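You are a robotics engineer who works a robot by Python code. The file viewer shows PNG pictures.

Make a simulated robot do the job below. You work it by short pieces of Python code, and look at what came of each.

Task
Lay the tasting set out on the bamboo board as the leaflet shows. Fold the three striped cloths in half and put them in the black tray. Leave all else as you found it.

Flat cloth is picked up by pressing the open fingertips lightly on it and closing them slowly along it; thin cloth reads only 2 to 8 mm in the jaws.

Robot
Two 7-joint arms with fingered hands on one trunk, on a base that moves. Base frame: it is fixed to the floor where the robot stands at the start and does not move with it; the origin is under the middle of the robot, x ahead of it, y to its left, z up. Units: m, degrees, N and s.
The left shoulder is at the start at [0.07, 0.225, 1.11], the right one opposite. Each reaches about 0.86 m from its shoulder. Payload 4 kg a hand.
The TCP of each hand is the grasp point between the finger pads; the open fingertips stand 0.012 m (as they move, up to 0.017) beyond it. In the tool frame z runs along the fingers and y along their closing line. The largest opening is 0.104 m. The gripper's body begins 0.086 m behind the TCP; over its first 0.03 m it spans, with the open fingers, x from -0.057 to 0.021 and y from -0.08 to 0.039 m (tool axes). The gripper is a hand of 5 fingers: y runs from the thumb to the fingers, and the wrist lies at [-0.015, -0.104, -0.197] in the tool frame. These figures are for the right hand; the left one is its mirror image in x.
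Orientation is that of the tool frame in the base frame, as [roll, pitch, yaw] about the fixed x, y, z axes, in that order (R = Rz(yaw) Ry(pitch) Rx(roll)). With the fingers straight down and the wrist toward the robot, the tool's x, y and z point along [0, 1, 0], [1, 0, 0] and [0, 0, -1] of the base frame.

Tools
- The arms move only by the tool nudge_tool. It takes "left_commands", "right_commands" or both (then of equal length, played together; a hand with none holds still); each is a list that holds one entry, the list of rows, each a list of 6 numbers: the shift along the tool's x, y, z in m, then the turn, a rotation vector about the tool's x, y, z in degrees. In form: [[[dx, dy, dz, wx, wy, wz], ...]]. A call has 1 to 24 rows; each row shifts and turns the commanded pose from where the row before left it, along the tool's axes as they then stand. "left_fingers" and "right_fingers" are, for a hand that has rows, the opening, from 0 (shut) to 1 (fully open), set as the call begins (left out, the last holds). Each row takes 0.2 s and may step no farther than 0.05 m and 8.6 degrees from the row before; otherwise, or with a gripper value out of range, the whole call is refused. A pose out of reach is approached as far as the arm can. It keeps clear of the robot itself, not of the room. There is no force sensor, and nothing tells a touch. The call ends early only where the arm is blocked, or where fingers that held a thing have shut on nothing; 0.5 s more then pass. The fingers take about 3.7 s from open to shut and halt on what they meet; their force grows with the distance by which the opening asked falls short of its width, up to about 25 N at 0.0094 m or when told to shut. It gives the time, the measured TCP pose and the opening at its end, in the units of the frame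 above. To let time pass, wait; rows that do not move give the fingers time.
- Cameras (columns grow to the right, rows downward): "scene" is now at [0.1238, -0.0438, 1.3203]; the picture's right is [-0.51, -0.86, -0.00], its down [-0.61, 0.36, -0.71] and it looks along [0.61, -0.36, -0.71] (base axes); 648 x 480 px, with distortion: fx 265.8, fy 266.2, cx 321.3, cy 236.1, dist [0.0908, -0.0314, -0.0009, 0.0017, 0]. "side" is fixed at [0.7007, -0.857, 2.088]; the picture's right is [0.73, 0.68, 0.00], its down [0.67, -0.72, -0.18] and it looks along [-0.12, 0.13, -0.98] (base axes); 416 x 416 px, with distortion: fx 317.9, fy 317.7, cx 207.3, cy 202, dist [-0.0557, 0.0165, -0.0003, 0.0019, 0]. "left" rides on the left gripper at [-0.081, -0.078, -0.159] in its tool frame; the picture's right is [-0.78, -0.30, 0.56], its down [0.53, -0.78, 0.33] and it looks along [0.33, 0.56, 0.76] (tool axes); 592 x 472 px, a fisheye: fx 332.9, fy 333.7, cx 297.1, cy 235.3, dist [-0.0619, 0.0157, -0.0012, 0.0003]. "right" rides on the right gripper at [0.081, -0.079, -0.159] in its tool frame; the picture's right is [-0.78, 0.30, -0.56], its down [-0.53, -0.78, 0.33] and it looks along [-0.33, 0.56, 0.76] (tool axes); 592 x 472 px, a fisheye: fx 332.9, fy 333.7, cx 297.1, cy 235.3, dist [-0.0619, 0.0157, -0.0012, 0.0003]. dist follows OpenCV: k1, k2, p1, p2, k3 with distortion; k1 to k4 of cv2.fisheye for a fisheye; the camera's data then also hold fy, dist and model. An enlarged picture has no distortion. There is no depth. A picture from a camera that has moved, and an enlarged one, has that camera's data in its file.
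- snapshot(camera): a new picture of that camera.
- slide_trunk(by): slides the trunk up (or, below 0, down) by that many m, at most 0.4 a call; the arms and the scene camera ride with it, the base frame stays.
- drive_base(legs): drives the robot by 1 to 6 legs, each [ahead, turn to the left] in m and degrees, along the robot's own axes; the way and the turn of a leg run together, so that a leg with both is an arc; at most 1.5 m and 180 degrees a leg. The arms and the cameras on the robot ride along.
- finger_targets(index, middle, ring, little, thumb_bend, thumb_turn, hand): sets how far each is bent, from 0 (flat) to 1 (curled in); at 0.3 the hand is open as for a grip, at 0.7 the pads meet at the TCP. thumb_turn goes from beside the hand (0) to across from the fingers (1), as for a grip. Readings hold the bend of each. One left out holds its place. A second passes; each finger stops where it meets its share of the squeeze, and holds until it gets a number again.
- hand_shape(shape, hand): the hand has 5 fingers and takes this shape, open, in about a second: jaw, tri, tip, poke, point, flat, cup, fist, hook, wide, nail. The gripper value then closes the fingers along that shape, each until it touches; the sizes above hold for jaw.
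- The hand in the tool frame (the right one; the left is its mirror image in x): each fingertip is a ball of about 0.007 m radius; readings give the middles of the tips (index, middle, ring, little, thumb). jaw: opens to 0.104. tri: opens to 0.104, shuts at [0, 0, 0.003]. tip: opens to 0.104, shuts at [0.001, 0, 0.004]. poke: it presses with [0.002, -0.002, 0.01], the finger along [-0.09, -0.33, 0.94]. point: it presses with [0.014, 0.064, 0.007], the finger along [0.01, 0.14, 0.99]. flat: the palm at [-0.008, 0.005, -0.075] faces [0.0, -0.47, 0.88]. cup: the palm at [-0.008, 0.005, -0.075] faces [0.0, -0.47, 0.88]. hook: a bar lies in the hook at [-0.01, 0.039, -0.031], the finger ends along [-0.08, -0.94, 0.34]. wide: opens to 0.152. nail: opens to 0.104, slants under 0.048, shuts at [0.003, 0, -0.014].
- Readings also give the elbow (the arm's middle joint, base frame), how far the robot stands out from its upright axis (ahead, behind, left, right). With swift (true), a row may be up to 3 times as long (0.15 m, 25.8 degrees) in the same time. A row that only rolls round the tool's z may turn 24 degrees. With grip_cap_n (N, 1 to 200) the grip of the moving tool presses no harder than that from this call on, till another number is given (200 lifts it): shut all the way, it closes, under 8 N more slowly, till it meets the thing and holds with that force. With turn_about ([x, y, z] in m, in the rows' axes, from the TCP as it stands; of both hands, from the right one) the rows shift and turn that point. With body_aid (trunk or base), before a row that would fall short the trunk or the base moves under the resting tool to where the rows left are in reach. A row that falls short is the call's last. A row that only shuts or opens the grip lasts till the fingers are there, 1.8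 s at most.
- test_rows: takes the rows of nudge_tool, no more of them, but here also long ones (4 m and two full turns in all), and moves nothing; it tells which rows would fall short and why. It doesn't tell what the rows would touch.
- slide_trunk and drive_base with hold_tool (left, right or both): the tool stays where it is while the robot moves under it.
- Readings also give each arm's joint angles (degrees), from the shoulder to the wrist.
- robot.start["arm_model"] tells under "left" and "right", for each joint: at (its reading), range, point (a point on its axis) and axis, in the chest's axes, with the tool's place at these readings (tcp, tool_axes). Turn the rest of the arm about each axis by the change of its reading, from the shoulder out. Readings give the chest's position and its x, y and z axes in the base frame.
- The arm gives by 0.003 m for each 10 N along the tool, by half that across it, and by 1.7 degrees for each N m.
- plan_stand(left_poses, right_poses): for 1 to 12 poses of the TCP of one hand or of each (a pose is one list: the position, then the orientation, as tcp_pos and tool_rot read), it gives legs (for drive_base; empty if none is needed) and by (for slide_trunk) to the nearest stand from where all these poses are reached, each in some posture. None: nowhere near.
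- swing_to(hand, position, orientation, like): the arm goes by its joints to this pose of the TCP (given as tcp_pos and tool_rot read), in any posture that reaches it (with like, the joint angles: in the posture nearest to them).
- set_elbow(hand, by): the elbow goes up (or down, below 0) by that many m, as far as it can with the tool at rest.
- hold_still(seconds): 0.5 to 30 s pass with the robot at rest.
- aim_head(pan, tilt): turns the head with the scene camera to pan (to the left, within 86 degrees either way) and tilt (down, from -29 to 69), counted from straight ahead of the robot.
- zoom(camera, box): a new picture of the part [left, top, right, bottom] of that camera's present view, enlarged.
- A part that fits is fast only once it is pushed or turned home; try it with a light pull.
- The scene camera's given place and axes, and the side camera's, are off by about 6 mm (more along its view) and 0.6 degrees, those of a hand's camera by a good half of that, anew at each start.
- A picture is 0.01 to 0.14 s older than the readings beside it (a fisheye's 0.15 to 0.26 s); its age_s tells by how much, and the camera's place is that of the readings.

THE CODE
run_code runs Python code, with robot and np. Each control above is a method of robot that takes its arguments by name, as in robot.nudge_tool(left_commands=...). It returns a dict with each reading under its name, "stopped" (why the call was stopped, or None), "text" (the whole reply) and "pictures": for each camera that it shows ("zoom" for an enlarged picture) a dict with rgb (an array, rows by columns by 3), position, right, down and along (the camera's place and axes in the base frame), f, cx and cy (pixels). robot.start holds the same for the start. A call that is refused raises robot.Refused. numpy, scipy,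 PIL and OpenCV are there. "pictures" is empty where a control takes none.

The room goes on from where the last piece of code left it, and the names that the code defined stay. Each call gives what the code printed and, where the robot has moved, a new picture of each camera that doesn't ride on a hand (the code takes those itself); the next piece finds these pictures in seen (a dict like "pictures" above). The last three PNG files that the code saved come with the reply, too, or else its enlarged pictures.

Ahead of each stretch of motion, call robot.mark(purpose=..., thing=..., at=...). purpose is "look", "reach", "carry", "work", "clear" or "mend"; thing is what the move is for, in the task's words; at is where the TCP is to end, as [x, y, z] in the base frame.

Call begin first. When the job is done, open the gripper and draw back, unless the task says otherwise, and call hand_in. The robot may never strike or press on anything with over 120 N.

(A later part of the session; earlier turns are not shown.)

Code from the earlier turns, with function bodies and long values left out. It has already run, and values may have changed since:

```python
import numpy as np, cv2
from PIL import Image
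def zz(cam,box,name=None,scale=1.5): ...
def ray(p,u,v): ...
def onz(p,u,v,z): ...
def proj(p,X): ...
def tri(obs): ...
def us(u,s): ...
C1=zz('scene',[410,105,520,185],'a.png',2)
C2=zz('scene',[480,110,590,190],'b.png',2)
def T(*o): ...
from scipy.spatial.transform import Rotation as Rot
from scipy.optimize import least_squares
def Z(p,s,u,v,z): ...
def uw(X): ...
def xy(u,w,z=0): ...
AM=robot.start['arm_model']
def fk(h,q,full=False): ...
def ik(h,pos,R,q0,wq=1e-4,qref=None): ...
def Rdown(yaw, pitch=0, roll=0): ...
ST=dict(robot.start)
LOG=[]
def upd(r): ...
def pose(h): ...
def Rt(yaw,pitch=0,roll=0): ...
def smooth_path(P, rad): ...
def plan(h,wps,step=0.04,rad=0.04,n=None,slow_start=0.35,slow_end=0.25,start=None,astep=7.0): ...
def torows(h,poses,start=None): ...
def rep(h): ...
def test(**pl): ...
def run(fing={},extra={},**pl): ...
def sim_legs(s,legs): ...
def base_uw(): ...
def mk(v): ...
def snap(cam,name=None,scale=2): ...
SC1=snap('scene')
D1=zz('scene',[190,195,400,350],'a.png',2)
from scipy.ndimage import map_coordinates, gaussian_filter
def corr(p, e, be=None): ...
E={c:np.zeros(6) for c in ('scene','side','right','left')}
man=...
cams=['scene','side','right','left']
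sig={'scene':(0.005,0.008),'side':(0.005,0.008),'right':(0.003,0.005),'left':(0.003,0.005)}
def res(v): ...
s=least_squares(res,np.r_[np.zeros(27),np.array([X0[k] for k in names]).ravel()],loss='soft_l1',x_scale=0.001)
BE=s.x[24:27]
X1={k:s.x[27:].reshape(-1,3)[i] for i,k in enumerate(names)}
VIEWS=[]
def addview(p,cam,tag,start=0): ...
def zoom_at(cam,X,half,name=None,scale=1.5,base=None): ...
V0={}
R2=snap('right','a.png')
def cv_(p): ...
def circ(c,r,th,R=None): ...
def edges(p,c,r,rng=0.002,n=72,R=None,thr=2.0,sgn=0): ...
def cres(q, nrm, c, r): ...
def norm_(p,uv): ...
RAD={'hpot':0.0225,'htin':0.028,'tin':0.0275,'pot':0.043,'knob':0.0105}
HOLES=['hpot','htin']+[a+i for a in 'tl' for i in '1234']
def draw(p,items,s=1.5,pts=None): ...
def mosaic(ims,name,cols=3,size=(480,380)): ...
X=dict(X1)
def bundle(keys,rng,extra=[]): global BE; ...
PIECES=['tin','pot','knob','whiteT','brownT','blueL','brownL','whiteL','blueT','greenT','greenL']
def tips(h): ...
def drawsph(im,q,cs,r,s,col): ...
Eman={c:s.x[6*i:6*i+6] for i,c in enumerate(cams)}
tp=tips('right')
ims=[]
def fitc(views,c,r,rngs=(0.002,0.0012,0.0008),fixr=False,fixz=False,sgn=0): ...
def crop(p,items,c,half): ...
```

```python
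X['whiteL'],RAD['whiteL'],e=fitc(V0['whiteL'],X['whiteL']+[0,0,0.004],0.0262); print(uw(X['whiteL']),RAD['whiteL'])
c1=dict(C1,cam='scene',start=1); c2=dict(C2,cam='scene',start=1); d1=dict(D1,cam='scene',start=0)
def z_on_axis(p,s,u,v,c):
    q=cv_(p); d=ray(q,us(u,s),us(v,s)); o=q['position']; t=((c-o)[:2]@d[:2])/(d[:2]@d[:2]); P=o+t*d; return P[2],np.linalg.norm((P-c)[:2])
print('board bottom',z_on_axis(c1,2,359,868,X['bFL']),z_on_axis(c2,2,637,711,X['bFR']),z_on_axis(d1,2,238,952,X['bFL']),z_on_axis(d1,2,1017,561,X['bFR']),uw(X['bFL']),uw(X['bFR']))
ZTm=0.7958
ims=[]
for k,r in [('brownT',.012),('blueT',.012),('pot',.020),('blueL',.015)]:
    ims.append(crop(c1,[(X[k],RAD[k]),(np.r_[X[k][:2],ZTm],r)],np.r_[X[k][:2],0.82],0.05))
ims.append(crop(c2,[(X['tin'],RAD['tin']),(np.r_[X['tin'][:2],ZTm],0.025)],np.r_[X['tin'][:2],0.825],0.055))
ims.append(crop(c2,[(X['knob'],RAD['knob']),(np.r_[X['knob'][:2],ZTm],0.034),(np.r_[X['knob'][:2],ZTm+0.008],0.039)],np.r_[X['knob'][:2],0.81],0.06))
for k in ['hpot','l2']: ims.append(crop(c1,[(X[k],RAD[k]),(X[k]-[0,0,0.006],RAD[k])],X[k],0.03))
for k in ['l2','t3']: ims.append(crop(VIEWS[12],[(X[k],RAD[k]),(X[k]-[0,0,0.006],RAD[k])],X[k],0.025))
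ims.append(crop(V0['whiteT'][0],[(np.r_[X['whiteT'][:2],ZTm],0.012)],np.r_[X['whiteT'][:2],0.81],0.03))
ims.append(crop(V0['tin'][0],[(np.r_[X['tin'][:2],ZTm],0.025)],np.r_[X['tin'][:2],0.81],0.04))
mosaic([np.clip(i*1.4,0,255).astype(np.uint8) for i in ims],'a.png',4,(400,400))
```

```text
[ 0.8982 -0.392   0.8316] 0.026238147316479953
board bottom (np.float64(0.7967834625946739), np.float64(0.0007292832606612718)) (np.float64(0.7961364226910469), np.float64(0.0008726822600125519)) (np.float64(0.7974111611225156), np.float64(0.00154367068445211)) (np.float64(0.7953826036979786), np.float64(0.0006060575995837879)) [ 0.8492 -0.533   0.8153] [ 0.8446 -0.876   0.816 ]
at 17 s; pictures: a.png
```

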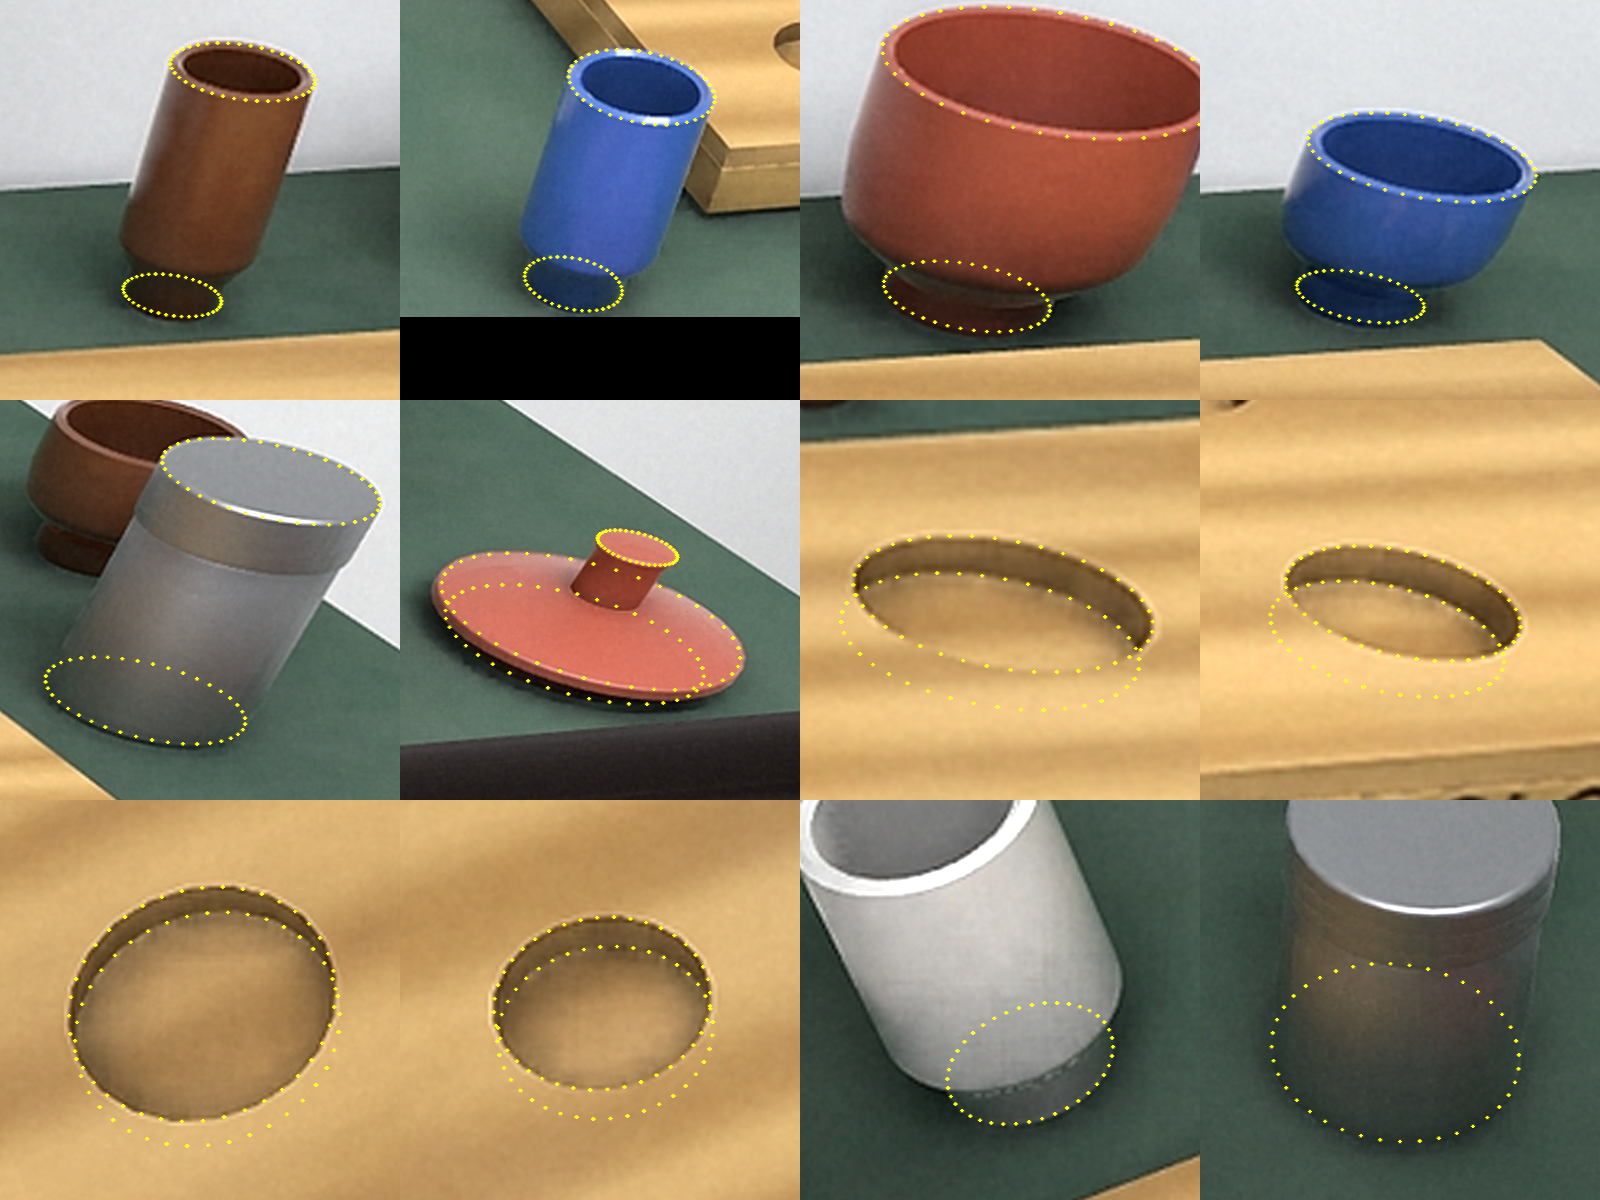

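```python
def grip(h,f,cap=None,n=1):
    kw={h+'_commands':[[[0.]*6]*n],h+'_fingers':float(f)}
    if cap: kw['grip_cap_n']=cap
    r=upd(robot.nudge_tool(**kw)); rep(h); print('   tips',np.array(ST[h+'_fingertips'])[[0,1,4]].tolist(),ST[h+'_bend']); return r
g=xy(0.9882,-0.956,0.841)
run(right=plan('right',[(g,Rt(20))],step=0.025))
r=grip('right',0,10); print(r['text'][-300:])
zr=zoom_at('right',X['tin']-[0,0,.02],130,'a.png'); zs=zoom_at('scene',X['tin']-[0,0,.02],54,'b.png')
```

```text
right tcp [ 0.9894 -0.9563  0.8414] yaw 20.0 z [ 0.0018 -0.0049 -1.    ] gap 0.0813 elbow [ 0.6701 -1.0281  1.252 ] q [-66.4, 124.7, 21.7, 84.6, 147.5, -10.1, -40.3] t 18.9 stopped None
   err mm [ 1.2 -0.3  0.4] rows 6
right tcp [ 0.9887 -0.9564  0.8408] yaw 20.0 z [ 0.0002 -0.0055 -1.    ] gap 0.0513 elbow [ 0.6701 -1.0281  1.252 ] q [-66.4, 124.8, 21.6, 84.7, 147.3, -10.1, -40.1] t 24.4 stopped None
   tips [[0.0088, 0.0462, 0.005], [-0.0088, 0.0419, 0.0038], [0.0002, -0.0144, 0.0018]] [0.4, 0.43, 0.97, 0.98, 0.64, 1.0]
0.0, 0.0]
trunk travel left (down, up): [-0.686, 0.254]
robot x, y, heading: [0.1983, -0.6482, -21.4]
stands out: [0.65, 0.27, 0.62, 0.56]
chest position: [0.199, -0.6491, 1.1909]
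chest axes: [[0.9311, -0.3647, -0.0002], [0.3647, 0.9311, 0.0002], [0.0002, -0.0002, 1.0]]
head pan, tilt: [-30.6, 44.9]
at 24 s; pictures: scene, side, a.png, b.png
```

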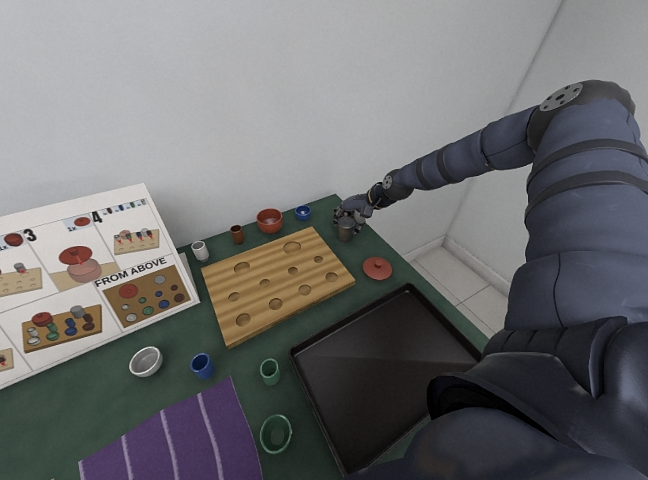

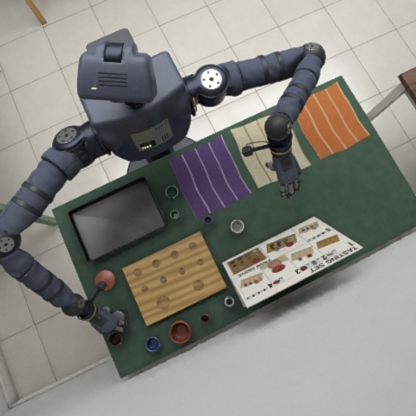

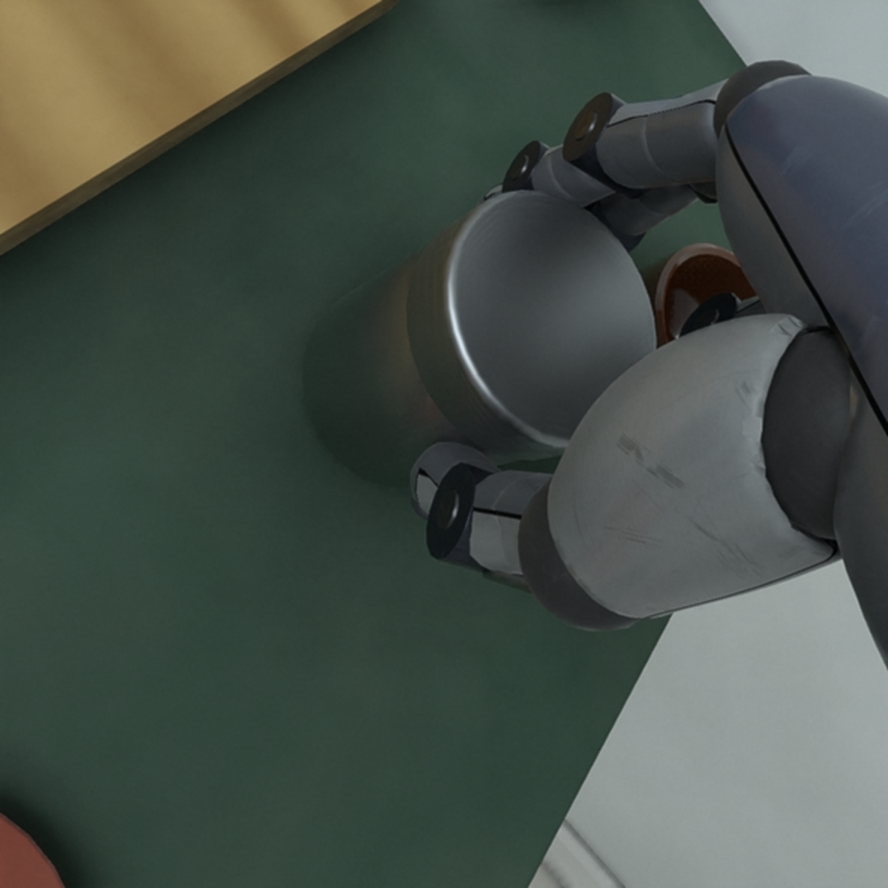

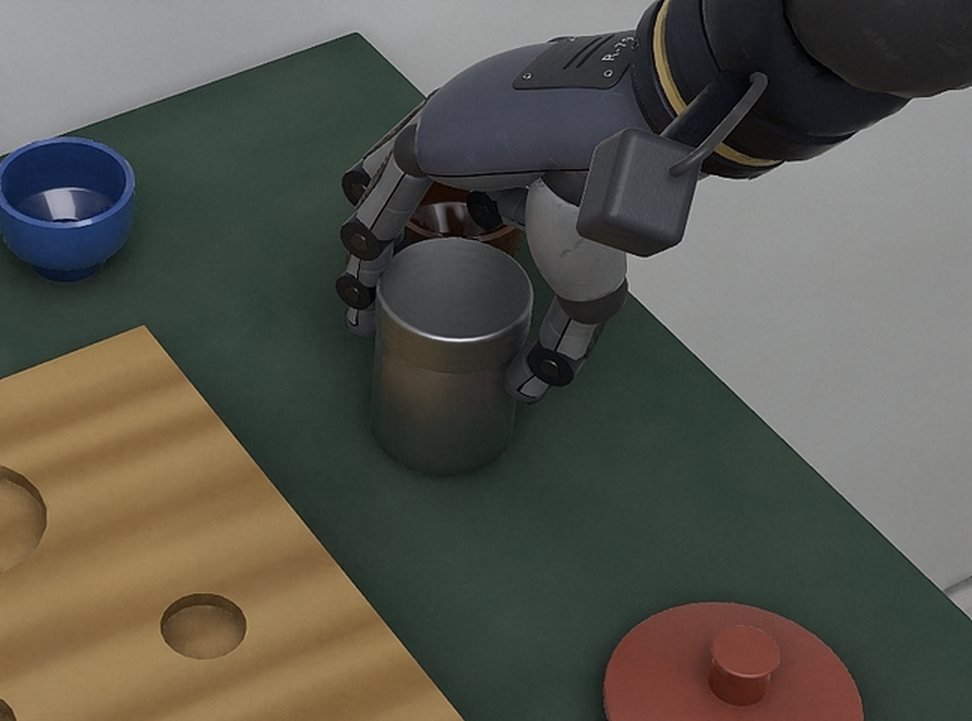

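```python
r=robot.snapshot(camera='right'); print(r.keys(), r['text'])
for l in LOG[-2:]: print(l['text'][:1200]); print('--')
R3=r['pictures']['right']
print(uw(R3['position']),uw(zr['position']))
c0=tri([(cv_(zr),us(552,1.5),us(320,1.5)),(cv_(zs),us(456,1.5),us(289,1.5))]); print(uw(c0[0]),c0[1])
c,r_,e=fitc([zr,zs],c0[0],RAD['tin'],fixr=True); print(uw(c),e)
mosaic([crop(p,[(c,r_),(np.r_[c[:2],ZTm],0.025)],c-[0,0,.03],0.06) for p in (zr,zs)],'a.png',2,(700,700))
```

```text
dict_keys(['stopped', 'text', 'taken', 'pictures']) taken
clock: 18.9
left_tcp_pos: [0.6898, -0.5194, 1.0806]
left_tool_rot: [180.0, 0.0, 68.6]
left_finger_gap: 0.1038
left_shape: jaw
left_bend: [0.3, 0.3, 0.3, 0.3, 0.3, 0.97]
left_fingertips: [[-0.0069, 0.0576, 0.0034], [0.0107, 0.0586, 0.0043], [0.0278, 0.0604, -0.0004], [0.0433, 0.057, -0.0192], [0.0001, -0.0593, 0.0014]]
left_joint angles: [81.4, 84.0, -59.9, 138.2, 75.6, -83.1, 53.9]
left_elbow: [0.514, -0.18, 1.193]
right_tcp_pos: [0.5808, -1.2474, 0.8414]
right_tool_rot: [180.0, 0.3, 89.0]
right_finger_gap: 0.0813
right_shape: tri
right_bend: [0.38, 0.39, 0.95, 0.96, 0.39, 0.98]
right_fingertips: [[0.0091, 0.0486, 0.0046], [-0.0087, 0.0476, 0.0033], [-0.0251, -0.0075, -0.056], [-0.0354, -0.0077, -0.0618], [0.0005, -0.0496, 0.0026]]
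right_joint angles: [-66.4, 124.7, 21.7, 84.6, 147.5, -10.1, -40.3]
right_elbow: [0.257, -1.2, 1.252]
right joints allow a turn about the tool's z of: [20.0, 0.0]
trunk travel left (down, up): [-0.686, 0.254]
robot x, y, heading: [0.1983, -0.6482, -21.4]
stands out: [0.65, 0.27, 0.62, 0.56]
chest position: [0.1991, -0.6491, 1.1909]
chest axes: [[0.9312, -0.3645, -0.0002], [0.3645, 0.9312, 0.0001], [0.0002, -0.0002, 1.0]]
head pan, tilt: [-30.6, 44.9]
--
clock: 24.4
left_tcp_pos: [0.6898, -0.5195, 1.0806]
left_tool_rot: [180.0, 0.0, 68.6]
left_finger_gap: 0.1038
left_shape: jaw
left_bend: [0.3, 0.3, 0.3, 0.3, 0.3, 0.97]
left_fingertips: [[-0.0069, 0.0576, 0.0034], [0.0107, 0.0586, 0.0043], [0.0278, 0.0604, -0.0004], [0.0433, 0.057, -0.0192], [0.0001, -0.0593, 0.0014]]
left_joint angles: [81.4, 84.0, -59.9, 138.2, 75.6, -83.1, 53.9]
left_elbow: [0.514, -0.18, 1.193]
right_tcp_pos: [0.5801, -1.2473, 0.8408]
right_tool_rot: [-179.9, 0.3, 89.0]
right_finger_gap: 0.0513
right_shape: tri
right_bend: [0.4, 0.43, 0.97, 0.98, 0.64, 1.0]
right_fingertips: [[0.0088, 0.0462, 0.005], [-0.0088, 0.0419, 0.0038], [-0.0252, -0.0076, -0.058], [-0.0363, -0.0077, -0.0643], [0.0002, -0.0144, 0.0018]]
right_joint angles: [-66.4, 124.8, 21.6, 84.7, 147.3, -10.1, -40.1]
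right_elbow: [0.257, -1.2, 1.252]
right joints allow a turn about the tool's z of: [20.0, 0.0]
trunk travel left (down, up): [-0.686, 0.254]
robot x, y, heading: [0.1983, -0.6482, -21.4]
stands out: [0.65, 0.27, 0.62, 0.56]
chest position: [0.199, -0.6491, 1.1909]
chest axes: [[0.9311, -0.3647, -0.0002], [0.3647, 0.9311, 0.0002], [0.0002, -0.0002, 1.0]]
head pan, tilt: [-30.6, 44.9]
--
[ 0.8875 -0.9056  0.9992] [ 0.8875 -0.9056  0.9992]
[ 1.0068 -0.9566  0.8587] [0.0009, 0.0009]
[ 1.0075 -0.9561  0.8597] 0.09577335690112343
at 24 s; pictures: a.png
```

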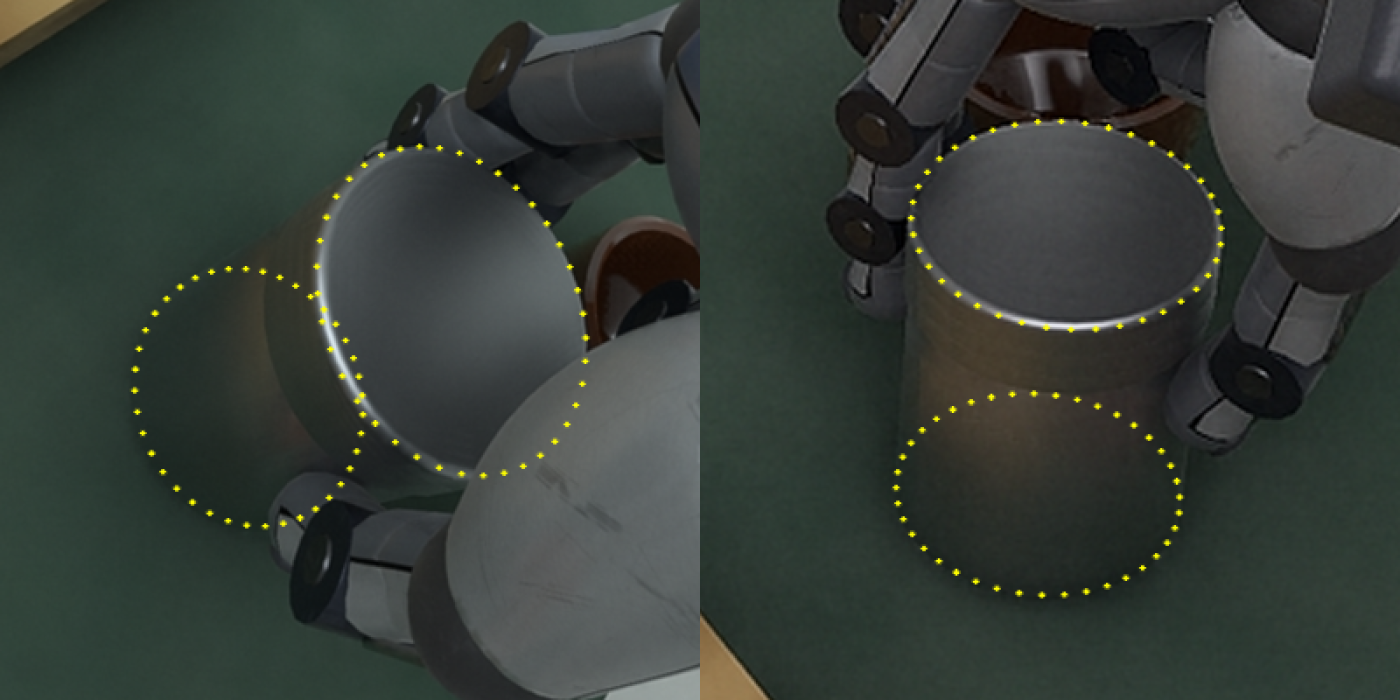

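```python
p,R=pose('right'); ctin=c.copy()
d=(X['htin']-ctin)*0.997; d[2]=0
hov=p+d+[0,0,0.0203+0.007]
pr=plan('right',[(p+[0,0,0.05],Rt(20)),(hov+[0,0,0.022],None),(hov,None)],step=0.035,rad=0.03); t=test(right=pr)
for dz in (0,-0.013):
    t=test(right=pr+[(hov+[0,0,dz],Rt(20))])
```

```text
right hand would fall short: row 6, 7 (row 6: joint 2, 5 at its end (1 is at the shoulder); short by 0.01 m and 0.0 degrees; another posture of the arm reaches the last pose; with body_aid the robot looks for a place from which the rows are in reach)
right fingertips at the last pose, as now bent (base frame): [[0.712, -1.087, 0.864], [0.708, -1.105, 0.865], [0.658, -1.12, 0.928], [0.657, -1.131, 0.933], [0.652, -1.095, 0.867]]
right hand would fall short: row 6, 7 (row 6: joint 2, 5 at its end (1 is at the shoulder); short by 0.01 m and 0.0 degrees; another posture of the arm reaches the last pose; with body_aid the robot looks for a place from which the rows are in reach)
right fingertips at the last pose, as now bent (base frame): [[0.712, -1.087, 0.864], [0.708, -1.105, 0.865], [0.658, -1.12, 0.928], [0.657, -1.131, 0.933], [0.652, -1.095, 0.867]]
right hand would fall short: row 6, 7 (row 6: joint 2, 5 at its end (1 is at the shoulder); short by 0.01 m and 0.0 degrees; another posture of the arm reaches the last pose; with body_aid the robot looks for a place from which the rows are in reach)
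right fingertips at the last pose, as now bent (base frame): [[0.712, -1.087, 0.851], [0.708, -1.105, 0.852], [0.658, -1.12, 0.915], [0.657, -1.131, 0.92], [0.652, -1.095, 0.854]]
at 24 s; pictures: scene, side
```

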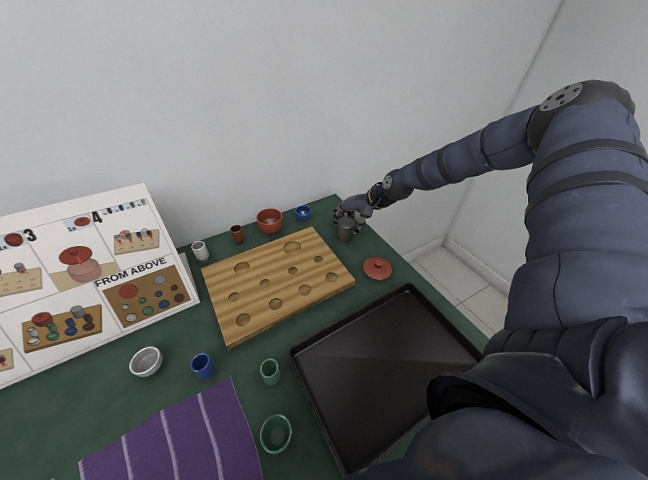

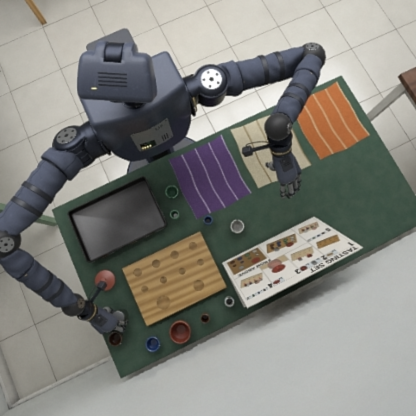

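```python
def chest():
    return np.array(ST['chest position']),np.array(ST['chest axes']).T
def jac(h,q):
    p,R=fk(h,q); J=np.zeros((6,7))
    for i in range(7):
        dq=np.array(q,float); dq[i]+=0.01; p2,R2_=fk(h,dq)
        J[:3,i]=(p2-p)/np.radians(.01); J[3:,i]=Rot.from_matrix(R2_@R.T).as_rotvec()/np.radians(.01)
    return p,R,J
def track(h,q,poses,ch=None,w=np.ones(7),it=3):
    c,Cr=chest() if ch is None else ch; rg=np.array(AM[h]['range']); q=np.array(q,float); out=[]
    for P,Q in poses:
        P=Cr.T@(P-c); Q=Cr.T@Q
        for _ in range(it):
            p,R,J=jac(h,q); e=np.r_[P-p,Rot.from_matrix(Q@R.T).as_rotvec()]; ww=w.copy()
            for k in range(3):
                dq=np.degrees((J*ww).T@np.linalg.solve((J*ww)@J.T+1e-5*np.eye(6),e))
                bad=((q+dq<rg[:,0])|(q+dq>rg[:,1]))&(ww>0)
                if not bad.any(): break
                ww[bad]=0
            q=np.clip(q+dq,rg[:,0],rg[:,1])
        out.append((q.copy(),np.linalg.norm(fk(h,q)[0]-P)))
    return out
print(np.array(ST['chest axes']))
c_,Cr=chest(); p_,R_=fk('right',ST['right_joint angles']); print(c_+Cr@p_,pose('right')[0], c_+Cr.T@p_)
for l in LOG: print(l['clock'],l['right_joint angles'],l['left_joint angles'])
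s0=(np.array(robot.start['right_tcp_pos']),Rdown(0))
o=track('right',robot.start['right_joint angles'],plan('right',[(np.array([0.40,-0.36,0.98]),Rdown(0))],n=30,start=s0),ch=(np.array([0,0,1.11]),np.eye(3))); print(o[-1])
s0=(np.array(robot.start['left_tcp_pos']),Rdown(0))
o=track('left',robot.start['left_joint angles'],plan('left',[(np.array([0.41,0.30,1.0]),Rdown(0))],n=30,start=s0),ch=(np.array([0,0,1.11]),np.eye(3))); print(o[-1])
```

```text
[[ 0.9311 -0.3647 -0.0002]
 [ 0.3647  0.9311  0.0002]
 [ 0.0002 -0.0002  1.    ]]
[ 0.5797 -1.247   0.8408] [ 0.5801 -1.2473  0.8408] [ 0.8847 -0.8295  0.8412]
2.9 [-37.4, 82.3, 56.4, 135.5, 75.5, -79.0, 39.7] [80.2, 83.9, -58.6, 138.2, 75.6, -83.2, 53.7]
4.4 [-38.3, 82.1, 57.0, 135.7, 75.3, -78.7, 39.7] [81.5, 84.1, -60.2, 138.3, 75.5, -83.0, 53.9]
14.0 [-38.0, 82.1, 56.9, 135.6, 75.5, -78.9, 39.5] [81.4, 84.0, -59.9, 138.2, 75.6, -83.1, 53.9]
14.9 [-38.0, 82.1, 56.9, 135.6, 75.5, -78.9, 39.6] [81.4, 84.0, -59.9, 138.2, 75.6, -83.1, 53.9]
17.2 [-59.7, 115.5, 32.7, 89.6, 112.9, -24.7, -11.9] [81.3, 84.0, -60.0, 138.3, 75.5, -83.0, 53.9]
18.9 [-66.4, 124.7, 21.7, 84.6, 147.5, -10.1, -40.3] [81.4, 84.0, -59.9, 138.2, 75.6, -83.1, 53.9]
24.4 [-66.4, 124.8, 21.6, 84.7, 147.3, -10.1, -40.1] [81.4, 84.0, -59.9, 138.2, 75.6, -83.1, 53.9]
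(array([-39.5465,  82.2057,  58.4793, 135.6452,  75.5358, -78.7178,  39.7893]), np.float64(8.693831135538902e-13))
(array([ 82.3384,  83.9669, -60.8423, 138.0948,  75.6591, -83.042 ,  53.8405]), np.float64(1.2883246822529862e-12))
at 24 s; pictures: none, as the robot has not moved
```

```python
def elbow(h,q,ch=None):
    c,Cr=chest() if ch is None else ch; return uw(c+Cr@fk(h,q,True)[2][3])
def margin(h,q):
    rg=np.array(AM[h]['range']); return np.minimum(q-rg[:,0],rg[:,1]-q)
def swivel(h,q,sgn,n=200):
    rg=np.array(AM[h]['range']); q=np.array(q,float); P,Q=fk(h,q); out=[q.copy()]; last=None
    for i in range(n):
        p,R,J=jac(h,q); v=np.linalg.svd(J)[2][-1]
        if last is None:
            if (fk(h,q+v,True)[2][3][2]-fk(h,q,True)[2][3][2])*sgn<0: v=-v
        elif v@last<0: v=-v
        last=v; q=q+3*v+np.degrees(np.linalg.pinv(J)@np.r_[P-p,Rot.from_matrix(Q@R.T).as_rotvec()])
        if (margin(h,q)<-0.5).any(): break
        out.append(q.copy())
    return out
q=ST['right_joint angles']; p,R=pose('right')
off=R.T@(ctin-p); off[2]=0
for yaw in (20,10,0,-10,-20,-30,-40):
    hv=hov+R@off-Rt(yaw)@off
    o=track('right',q,plan('right',[(p+[0,0,0.05],Rt(20)),(hv+[0,0,0.022],Rt(yaw)),(hv-[0,0,.013],None)],step=0.015,astep=3,rad=0.03))
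    print(yaw,'err %.4f'%max(e for _,e in o),o[-1][0].round(0),elbow('right',o[-1][0]).round(2))
for sg in (1,-1):
    o=swivel('right',q,sg); print(sg,len(o),o[-1].round(0),elbow('right',o[-1]))
```

```text
20 err 0.0414 [-64. 146.  15.  93. 154.   4. -26.] [ 0.74 -0.94  1.3 ]
10 err 0.0806 [-62. 146.   9.  94. 156.   8. -19.] [ 0.74 -0.94  1.3 ]
0 err 0.1244 [-62. 145.   5.  94. 156.  11. -12.] [ 0.73 -0.95  1.3 ]
-10 err 0.1601 [-61. 146.  -1.  94. 158.  13.  -4.] [ 0.74 -0.94  1.31]
-20 err 0.2059 [-61. 145.  -5.  93. 158.  13.   4.] [ 0.73 -0.95  1.3 ]
-30 err 0.2538 [-62. 144.  -8.  89. 158.  11.  12.] [ 0.73 -0.96  1.3 ]
-40 err 0.2869 [-63. 146. -12.  85. 160.   8.  22.] [ 0.74 -0.95  1.3 ]
1 8 [-65. 127.  18.  85. 163.  -9. -53.] [ 0.6775 -1.0212  1.2593]
-1 1 [-66. 125.  22.  85. 147. -10. -40.] [ 0.6706 -1.0279  1.2517]
at 24 s; pictures: none, as the robot has not moved
```

```python
def P_(k,z): return np.r_[X[k][:2],z]
SEQ=[('htin',.855,20),('pot',.842,0),('hpot',.856,0),('knob',.825,0),('hpot',.89,0),('whiteT',.843,15),('t1',.857,25),('greenT',.843,-10),('t2',.857,-30),('blueT',.843,30),('t3',.857,30),('brownT',.843,0),('t4',.857,-10),('brownL',.827,-20),('l4',.841,-42),('blueL',.827,-20),('l3',.841,-42),('greenL',.827,-30),('l2',.841,-42),('whiteL',.827,30),('l1',.841,42)]
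def simseq(q,st,seq,verbose=True):
    for k,z,yaw in seq:
        g=P_(k,z); up=st[0].copy(); up[2]=max(up[2],0.94)
        wp=[(up+[0,0,1e-4],st[1]),(np.r_[g[:2],0.94],Rt(yaw)),(g,None)]
        o=track('right',q,plan('right',wp,start=st,step=0.03,astep=6,slow_start=1,slow_end=1),it=2); q=o[-1][0]; st=(g,Rt(yaw))
        mg=np.array([margin('right',a) for a,_ in o]).min(0)
        if verbose: print(k,'err %.4f'%max(e for _,e in o),q.round(0),'el',elbow('right',q).round(2),'minmargin j%d %.0f'%(mg.argmin()+1,mg.min()))
for via in [(0.86,-0.90,0.92),(0.83,-0.88,0.92),(0.83,-0.92,0.92),(0.80,-0.88,0.92)]:
    o=track('right',q,plan('right',[(p+[0,0,0.07],Rt(20)),(xy(*via),Rt(10))],step=0.01,astep=3,rad=0.04)); qv=o[-1][0]
    sw=swivel('right',qv,-1); print(via,qv.round(0),max(e for _,e in o).round(4),elbow('right',qv).round(2),'->',len(sw),sw[-1].round(0),min(elbow('right',a)[2] for a in sw).round(2))
```

```text
(0.86, -0.9, 0.92) [-31. 141. -17. 125. 154.  15. -25.] 0.0 [ 0.63 -0.98  1.4 ] -> 6 [-30. 138. -16. 125. 163.  14. -37.] 1.39
(0.83, -0.88, 0.92) [-30. 143. -19. 132. 155.  21. -26.] 0.0 [ 0.63 -0.97  1.41] -> 6 [-28. 139. -18. 132. 164.  20. -37.] 1.4
(0.83, -0.92, 0.92) [-24. 136. -24. 128. 150.  14. -28.] 0.0 [ 0.6  -1.    1.39] -> 8 [-22. 133. -24. 128. 163.  13. -44.] 1.39
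(0.8, -0.88, 0.92) [-26. 141. -24. 137. 153.  24. -28.] 0.0 [ 0.61 -0.97  1.41] -> 7 [-23. 137. -23. 137. 164.  22. -42.] 1.4
at 24 s; pictures: none, as the robot has not moved
```

```python
def toch(P,Q):
    c,Cr=chest(); return Cr.T@(P-c),Cr.T@Q
def fkw(h,q):
    c,Cr=chest(); p,R=fk(h,q); return c+Cr@p,Cr@R
def allpost(h,P,Q,seeds):
    out=[]
    for s0 in seeds:
        q,e,er=ik(h,*toch(P,Q),s0)
        if e<1e-3 and er<0.3: out+=swivel(h,q,1)[::-1]+swivel(h,q,-1)[1:]
    return out
def swingstat(h,q0,q1):
    Ps=[fkw(h,q0+(q1-q0)*t) for t in np.linspace(0,1,21)]; P=np.array([uw(a) for a,_ in Ps]); tilt=max(np.degrees(np.arccos(-b[2,2])) for _,b in Ps)
    d=P[-1]-P[0]; t=np.clip((P-P[0])@d/(d@d+1e-9),0,1); dev=np.linalg.norm(P-P[0]-t[:,None]*d,axis=1).max()
    return dev,tilt,P.min(0),P.max(0)
q=np.array(ST['right_joint angles'])
for zl in (0.93,1.0):
  q0=track('right',q,plan('right',[(np.r_[p[:2],zl],Rt(20))],step=0.01))[-1][0]; print('lift',zl,q0.round(0))
  for tg,yaw in [((1.015,-0.785,0.95),20),((1.015,-0.785,0.95),0),((0.92,-0.88,0.95),20),((0.86,-0.92,0.95),20)]:
    S=allpost('right',xy(*tg),Rt(yaw),[[60,40,-10,90,60,-70,0]])
    st=[(swingstat('right',q0,a),a) for a in S if a[1]<90]
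    st.sort(key=lambda x:x[0][0]+x[0][1]*0.002)
    print(tg,yaw,len(S))
    for (dev,tilt,lo,hi),a in st[:1]+st[len(st)//2:][:1]: print('   dev %.3f tilt %.0f'%(dev,tilt),lo.round(2),hi.round(2),a.round(0),elbow('right',a).round(2))
```

```text
lift 0.93 [-48. 127.  11.  90. 147. -17. -35.]
code24:13: RuntimeWarning: invalid value encountered in arccos
  Ps=[fkw(h,q0+(q1-q0)*t) for t in np.linspace(0,1,21)]; P=np.array([uw(a) for a,_ in Ps]); tilt=max(np.degrees(np.arccos(-b[2,2])) for _,b in Ps)
(1.015, -0.785, 0.95) 20 102
   dev 0.173 tilt nan [ 0.88 -1.1   0.83] [ 1.02 -0.75  0.95] [ 123.   43. -147.  100.   84.  -23.   39.] [ 0.7  -0.98  1.31]
   dev 0.131 tilt nan [ 0.88 -1.04  0.87] [ 1.01 -0.79  0.95] [ 47.  45. -37. 100.  54. -76.  14.] [ 0.67 -0.99  1.04]
(1.015, -0.785, 0.95) 0 98
   dev 0.170 tilt nan [ 0.87 -1.08  0.82] [ 1.01 -0.74  0.95] [ 123.   40. -146.  104.   65.  -35.   78.] [ 0.71 -0.96  1.32]
   dev 0.146 tilt nan [ 0.86 -1.04  0.86] [ 1.01 -0.79  0.95] [ 50.  44. -42. 104.  41. -83.  39.] [ 0.68 -0.98  1.04]
(0.92, -0.88, 0.95) 20 97
   dev 0.191 tilt nan [ 0.85 -1.1   0.89] [ 0.99 -0.87  0.97] [ 132.   74. -147.  114.   80.  -36.   22.] [ 0.57 -1.08  1.25]
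   dev 0.115 tilt nan [ 0.87 -1.02  0.93] [ 0.99 -0.88  0.95] [ 39.  76. -41. 114.  72. -58.  14.] [ 0.55 -1.08  1.13]
(0.86, -0.92, 0.95) 20 108
lift 1.0 [-36. 129.   7.  91. 148. -24. -32.]
(1.015, -0.785, 0.95) 20 102
   dev 0.176 tilt nan [ 0.88 -1.09  0.86] [ 1.02 -0.76  1.01] [ 123.   43. -147.  100.   84.  -23.   39.] [ 0.7  -0.98  1.31]
   dev 0.140 tilt nan [ 0.89 -1.04  0.89] [ 1.01 -0.79  1.  ] [ 47.  45. -37. 100.  54. -76.  14.] [ 0.67 -0.99  1.04]
(1.015, -0.785, 0.95) 0 98
   dev 0.177 tilt nan [ 0.87 -1.08  0.84] [ 1.01 -0.75  1.01] [ 123.   40. -146.  104.   65.  -35.   78.] [ 0.71 -0.96  1.32]
   dev 0.162 tilt nan [ 0.87 -1.04  0.87] [ 1.01 -0.79  1.  ] [ 50.  44. -42. 104.  41. -83.  39.] [ 0.68 -0.98  1.04]
(0.92, -0.88, 0.95) 20 97
   dev 0.194 tilt nan [ 0.85 -1.1   0.9 ] [ 0.99 -0.87  1.02] [ 132.   74. -147.  114.   80.  -36.   22.] [ 0.57 -1.08  1.25]
   dev 0.118 tilt nan [ 0.87 -1.02  0.94] [ 0.99 -0.88  1.  ] [ 39.  76. -41. 114.  72. -58.  14.] [ 0.55 -1.08  1.13]
(0.86, -0.92, 0.95) 20 108
at 24 s; pictures: none, as the robot has not moved
```

```python
def swingstat(h,q0,q1):
    Ps=[fkw(h,q0+(q1-q0)*t) for t in np.linspace(0,1,21)]; P=np.array([uw(a) for a,_ in Ps]); tilt=max(np.degrees(np.arccos(np.clip(-b[2,2],-1,1))) for _,b in Ps)
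    d=P[-1]-P[0]; t=np.clip((P-P[0])@d/(d@d+1e-9),0,1); dev=np.linalg.norm(P-P[0]-t[:,None]*d,axis=1).max()
    return dev,tilt,P.min(0),P.max(0)
q0=track('right',q,plan('right',[(np.r_[p[:2],0.98],Rt(20))],step=0.01))[-1][0]
tg=xy(0.96,-0.84,0.97)
S=allpost('right',tg,Rt(20),[[60,40,-10,90,60,-70,0]])
for a in S[::6]:
    dev,tilt,lo,hi=swingstat('right',q0,a); print('dev %.3f tilt %.0f'%(dev,tilt),lo.round(2),hi.round(2),a.round(0),elbow('right',a).round(2))
for ez in (1.10,1.03):
    a=min(S,key=lambda a:abs(elbow('right',a)[2]-ez)+(elbow('right',a)[1]>-0.8)); print('start',a.round(0))
    simseq(a,(tg,Rt(20)),SEQ)
```

```text
dev 0.173 tilt 26 [ 0.87 -1.09  0.89] [ 0.99 -0.82  1.  ] [ 130.   61. -146.  110.   83.  -32.   30.] [ 0.63 -1.04  1.29]
dev 0.171 tilt 22 [ 0.87 -1.08  0.9 ] [ 0.99 -0.84  1.  ] [ 121.   66. -133.  110.   80.  -38.   28.] [ 0.62 -1.06  1.26]
dev 0.167 tilt 19 [ 0.87 -1.08  0.91] [ 0.99 -0.84  1.  ] [ 111.   69. -120.  110.   78.  -43.   26.] [ 0.62 -1.06  1.23]
dev 0.160 tilt 17 [ 0.87 -1.07  0.92] [ 0.99 -0.84  1.  ] [ 100.   70. -107.  110.   76.  -48.   25.] [ 0.61 -1.06  1.21]
dev 0.153 tilt 15 [ 0.87 -1.06  0.92] [ 0.99 -0.84  1.  ] [ 89.  71. -93. 110.  74. -52.  24.] [ 0.61 -1.07  1.19]
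dev 0.144 tilt 13 [ 0.87 -1.05  0.93] [ 0.99 -0.84  1.  ] [ 78.  71. -80. 110.  73. -55.  22.] [ 0.61 -1.07  1.17]
dev 0.135 tilt 12 [ 0.88 -1.04  0.93] [ 0.99 -0.84  1.  ] [ 67.  70. -66. 110.  71. -59.  21.] [ 0.61 -1.06  1.15]
dev 0.128 tilt 11 [ 0.88 -1.03  0.93] [ 0.99 -0.84  0.99] [ 56.  67. -53. 110.  69. -64.  19.] [ 0.61 -1.06  1.12]
dev 0.122 tilt 10 [ 0.88 -1.02  0.93] [ 0.99 -0.84  0.99] [ 47.  63. -40. 110.  66. -69.  16.] [ 0.61 -1.05  1.09]
dev 0.120 tilt 10 [ 0.88 -1.01  0.93] [ 0.99 -0.84  0.99] [ 39.  58. -28. 110.  62. -76.  13.] [ 0.61 -1.03  1.06]
dev 0.121 tilt 10 [ 0.88 -1.    0.93] [ 0.99 -0.84  0.98] [ 33.  50. -17. 110.  57. -84.   8.] [ 0.62 -1.01  1.02]
dev 0.123 tilt 9 [ 0.88 -1.    0.92] [ 0.99 -0.84  0.98] [ 30.  40.  -7. 110.  51. -92.   2.] [ 0.63 -0.97  0.98]
dev 0.123 tilt 7 [ 0.88 -1.    0.92] [ 0.99 -0.84  0.98] [ 30.  31.   1. 110.  43. -99.  -5.] [ 0.64 -0.93  0.95]
dev 0.122 tilt 4 [ 0.88 -1.    0.92] [ 0.99 -0.84  0.98] [  31.   21.    8.  110.   35. -106.  -13.] [ 0.66 -0.88  0.94]
dev 0.118 tilt 4 [ 0.89 -1.01  0.92] [ 0.99 -0.84  0.98] [  32.   12.   14.  110.   26. -111.  -22.] [ 0.68 -0.83  0.93]
dev 0.113 tilt 9 [ 0.9  -1.02  0.92] [ 0.99 -0.84  0.99] [  35.    3.   21.  110.   16. -114.  -32.] [ 0.69 -0.79  0.93]
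start [ 48.  64. -42. 110.  66. -68.  17.]
htin err 0.0000 [ 47.  45. -50.  90.  52. -59.  15.] el [ 0.67 -0.99  1.03] minmargin j4 38
pot err 0.0000 [ 60.  24. -53.  55.  39. -57.  26.] el [ 0.76 -0.88  1.04] minmargin j6 45
hpot err 0.0000 [ 52.  25. -60.  91.  26. -78.  54.] el [ 0.73 -0.88  1.01] minmargin j6 30
knob err 0.0000 [ 21.  89. -53. 115.  42. -33.  52.] el [ 0.5  -1.09  1.17] minmargin j4 21
hpot err 0.0000 [ 53.  24. -56.  93.  27. -83.  52.] el [ 0.74 -0.88  1.01] minmargin j4 21
whiteT err 0.0000 [ 62.   3. -58.  48.  35. -57.  25.] el [ 0.78 -0.76  1.05] minmargin j2 26
t1 err 0.0000 [ 46.  28. -59. 104.  33. -74.  37.] el [ 0.71 -0.9   0.99] minmargin j2 27
greenT err 0.0009 [  75.   20. -116.  137.   31. -106.  131.] el [ 0.79 -0.86  1.1 ] minmargin j4 1
t2 err 0.0000 [  80.   31. -103.  106.   42.  -88.  112.] el [ 0.77 -0.91  1.14] minmargin j4 1
blueT err 0.0000 [  78.   18. -109.  118.   31.  -70.   86.] el [ 0.8  -0.85  1.12] minmargin j6 19
t3 err 0.0000 [  86.   57. -109.  107.   58.  -36.   36.] el [ 0.68 -1.03  1.17] minmargin j4 18
brownT err 0.0000 [  82.   17. -106.   54.   63.  -44.   55.] el [ 0.8  -0.84  1.14] minmargin j4 34
t4 err 0.0000 [  88.   61. -113.  112.   39.  -56.   83.] el [ 0.66 -1.04  1.18] minmargin j4 29
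brownL err 0.0000 [  84.   54. -112.   66.   66.  -35.   53.] el [ 0.69 -1.02  1.16] minmargin j4 29
l4 err 0.0000 [  87.   56. -118.  122.   37.  -83.  122.] el [ 0.68 -1.02  1.17] minmargin j4 17
blueL err 0.0000 [  81.   33. -109.   50.   67.  -41.   57.] el [ 0.77 -0.92  1.14] minmargin j4 17
l3 err 0.0000 [  87.   41. -117.  120.   43.  -90.  131.] el [ 0.75 -0.96  1.17] minmargin j4 19
greenL err 0.0282 [  75.   -4. -122.  131.   53. -114.  172.] el [ 0.8  -0.72  1.1 ] minmargin j7 0
l2 err 0.0283 [  90.   25. -119.  115.   51.  -91.  140.] el [ 0.79 -0.88  1.18] minmargin j7 0
whiteL err 0.0000 [  86.   -1. -116.   91.   43.  -54.   86.] el [ 0.82 -0.74  1.16] minmargin j6 18
l1 err 0.0000 [  90.   35. -120.  115.   39.  -40.   65.] el [ 0.77 -0.94  1.18] minmargin j2 23
start [ 35.  52. -20. 110.  59. -81.  10.]
htin err 0.0000 [ 37.  37. -32.  90.  45. -68.   6.] el [ 0.66 -0.95  0.99] minmargin j6 34
pot err 0.0000 [ 54.  19. -37.  55.  29. -61.  18.] el [ 0.75 -0.86  1.02] minmargin j6 37
hpot err 0.0000 [ 43.  18. -45.  91.  17. -82.  43.] el [ 0.71 -0.85  0.97] minmargin j6 24
knob err 0.0001 [-20.  59.   9. 115.  47. -55.  20.] el [ 0.45 -1.04  1.03] minmargin j4 21
hpot err 0.0002 [ 48.  20. -48.  93.  22. -85.  45.] el [ 0.73 -0.86  0.99] minmargin j4 21
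whiteT err 0.0000 [ 59.   2. -50.  48.  29. -59.  22.] el [ 0.78 -0.76  1.03] minmargin j2 25
t1 err 0.0000 [ 40.  24. -51. 104.  29. -77.  30.] el [ 0.69 -0.88  0.96] minmargin j2 25
greenT err 0.0018 [  73.   21. -113.  137.   29. -107.  128.] el [ 0.78 -0.86  1.09] minmargin j6 0
t2 err 0.0000 [ 78.  31. -99. 106.  40. -90. 110.] el [ 0.77 -0.92  1.12] minmargin j4 1
blueT err 0.0000 [  76.   19. -106.  118.   30.  -71.   83.] el [ 0.79 -0.85  1.11] minmargin j6 17
t3 err 0.0000 [  82.   57. -105.  107.   58.  -38.   35.] el [ 0.68 -1.03  1.16] minmargin j4 18
brownT err 0.0000 [  80.   17. -102.   54.   60.  -46.   53.] el [ 0.8  -0.84  1.13] minmargin j4 34
t4 err 0.0000 [  84.   61. -108.  112.   39.  -57.   81.] el [ 0.66 -1.04  1.17] minmargin j4 29
brownL err 0.0000 [  81.   55. -107.   66.   64.  -37.   51.] el [ 0.69 -1.02  1.15] minmargin j4 29
l4 err 0.0000 [  83.   57. -112.  122.   36.  -85.  119.] el [ 0.68 -1.03  1.16] minmargin j4 17
blueL err 0.0000 [  79.   33. -104.   50.   64.  -43.   55.] el [ 0.77 -0.93  1.13] minmargin j4 17
l3 err 0.0000 [  83.   42. -112.  120.   41.  -92.  129.] el [ 0.74 -0.97  1.15] minmargin j6 18
greenL err 0.0282 [  75.   -4. -122.  131.   53. -115.  172.] el [ 0.8  -0.72  1.09] minmargin j6 0
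l2 err 0.0282 [  90.   25. -119.  115.   51.  -92.  140.] el [ 0.79 -0.88  1.18] minmargin j6 0
whiteL err 0.0000 [  86.   -1. -116.   91.   43.  -54.   86.] el [ 0.82 -0.74  1.16] minmargin j6 18
l1 err 0.0000 [  90.   35. -119.  115.   39.  -40.   65.] el [ 0.77 -0.94  1.18] minmargin j2 23
at 24 s; pictures: none, as the robot has not moved
```

```python
def eul(R): return [float(x) for x in Rot.from_matrix(R).as_euler('xyz',degrees=True)]
def fl_(v): return [float(x) for x in v]
robot.mark(purpose='carry',thing='tin of the tasting set',at=fl_(hov-[0,0,0.013]))
pr=plan('right',[(np.r_[p[:2],0.985],Rt(20))],step=0.035); t=test(right=pr); assert 'fall short' not in t['text']
run(right=pr); print(ST['right_fingertips'])
if abs(ST['right_finger_gap']-0.0513)<0.004:
    r=upd(robot.swing_to(hand='right',position=fl_(xy(0.96,-0.84,0.97)),orientation=eul(Rt(20)),like=[44,61,-35,110,65,-72,15])); rep('right'); print(ST['right_fingertips'])
R4=snap('right','a.png',1.5)
```

```text
every row is in reach
right fingertips at the last pose, as now bent (base frame): [[0.626, -1.239, 0.981], [0.621, -1.257, 0.982], [0.572, -1.272, 1.045], [0.571, -1.283, 1.05], [0.566, -1.247, 0.984]]
right tcp [ 0.9882 -0.9564  0.9854] yaw 20.0 z [-0.0018  0.0049 -1.    ] gap 0.0513 elbow [ 0.622  -1.0284  1.328 ] q [-39.1, 125.0, 11.6, 90.9, 138.0, -24.8, -25.5] t 26.2 stopped None
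   err mm [-0.4  0.   0.4] rows 7
[[0.0088, 0.0462, 0.005], [-0.0088, 0.0419, 0.0038], [-0.0246, -0.0059, -0.0649], [-0.0378, -0.0062, -0.0706], [0.0002, -0.0144, 0.0018]]
right tcp [ 0.9601 -0.8399  0.9697] yaw 19.7 z [-0.0011 -0.0022 -1.    ] gap 0.051 elbow [ 0.6129 -1.0437  1.077 ] q [42.8, 60.9, -34.3, 109.6, 63.9, -72.3, 15.2] t 30.0 stopped None
[[0.008, 0.0462, 0.005], [-0.0088, 0.0419, 0.0038], [-0.0248, -0.0035, -0.0652], [-0.0378, -0.0062, -0.0706], [0.0002, -0.0144, 0.0018]]
at 30 s; pictures: scene, side, a.png
```

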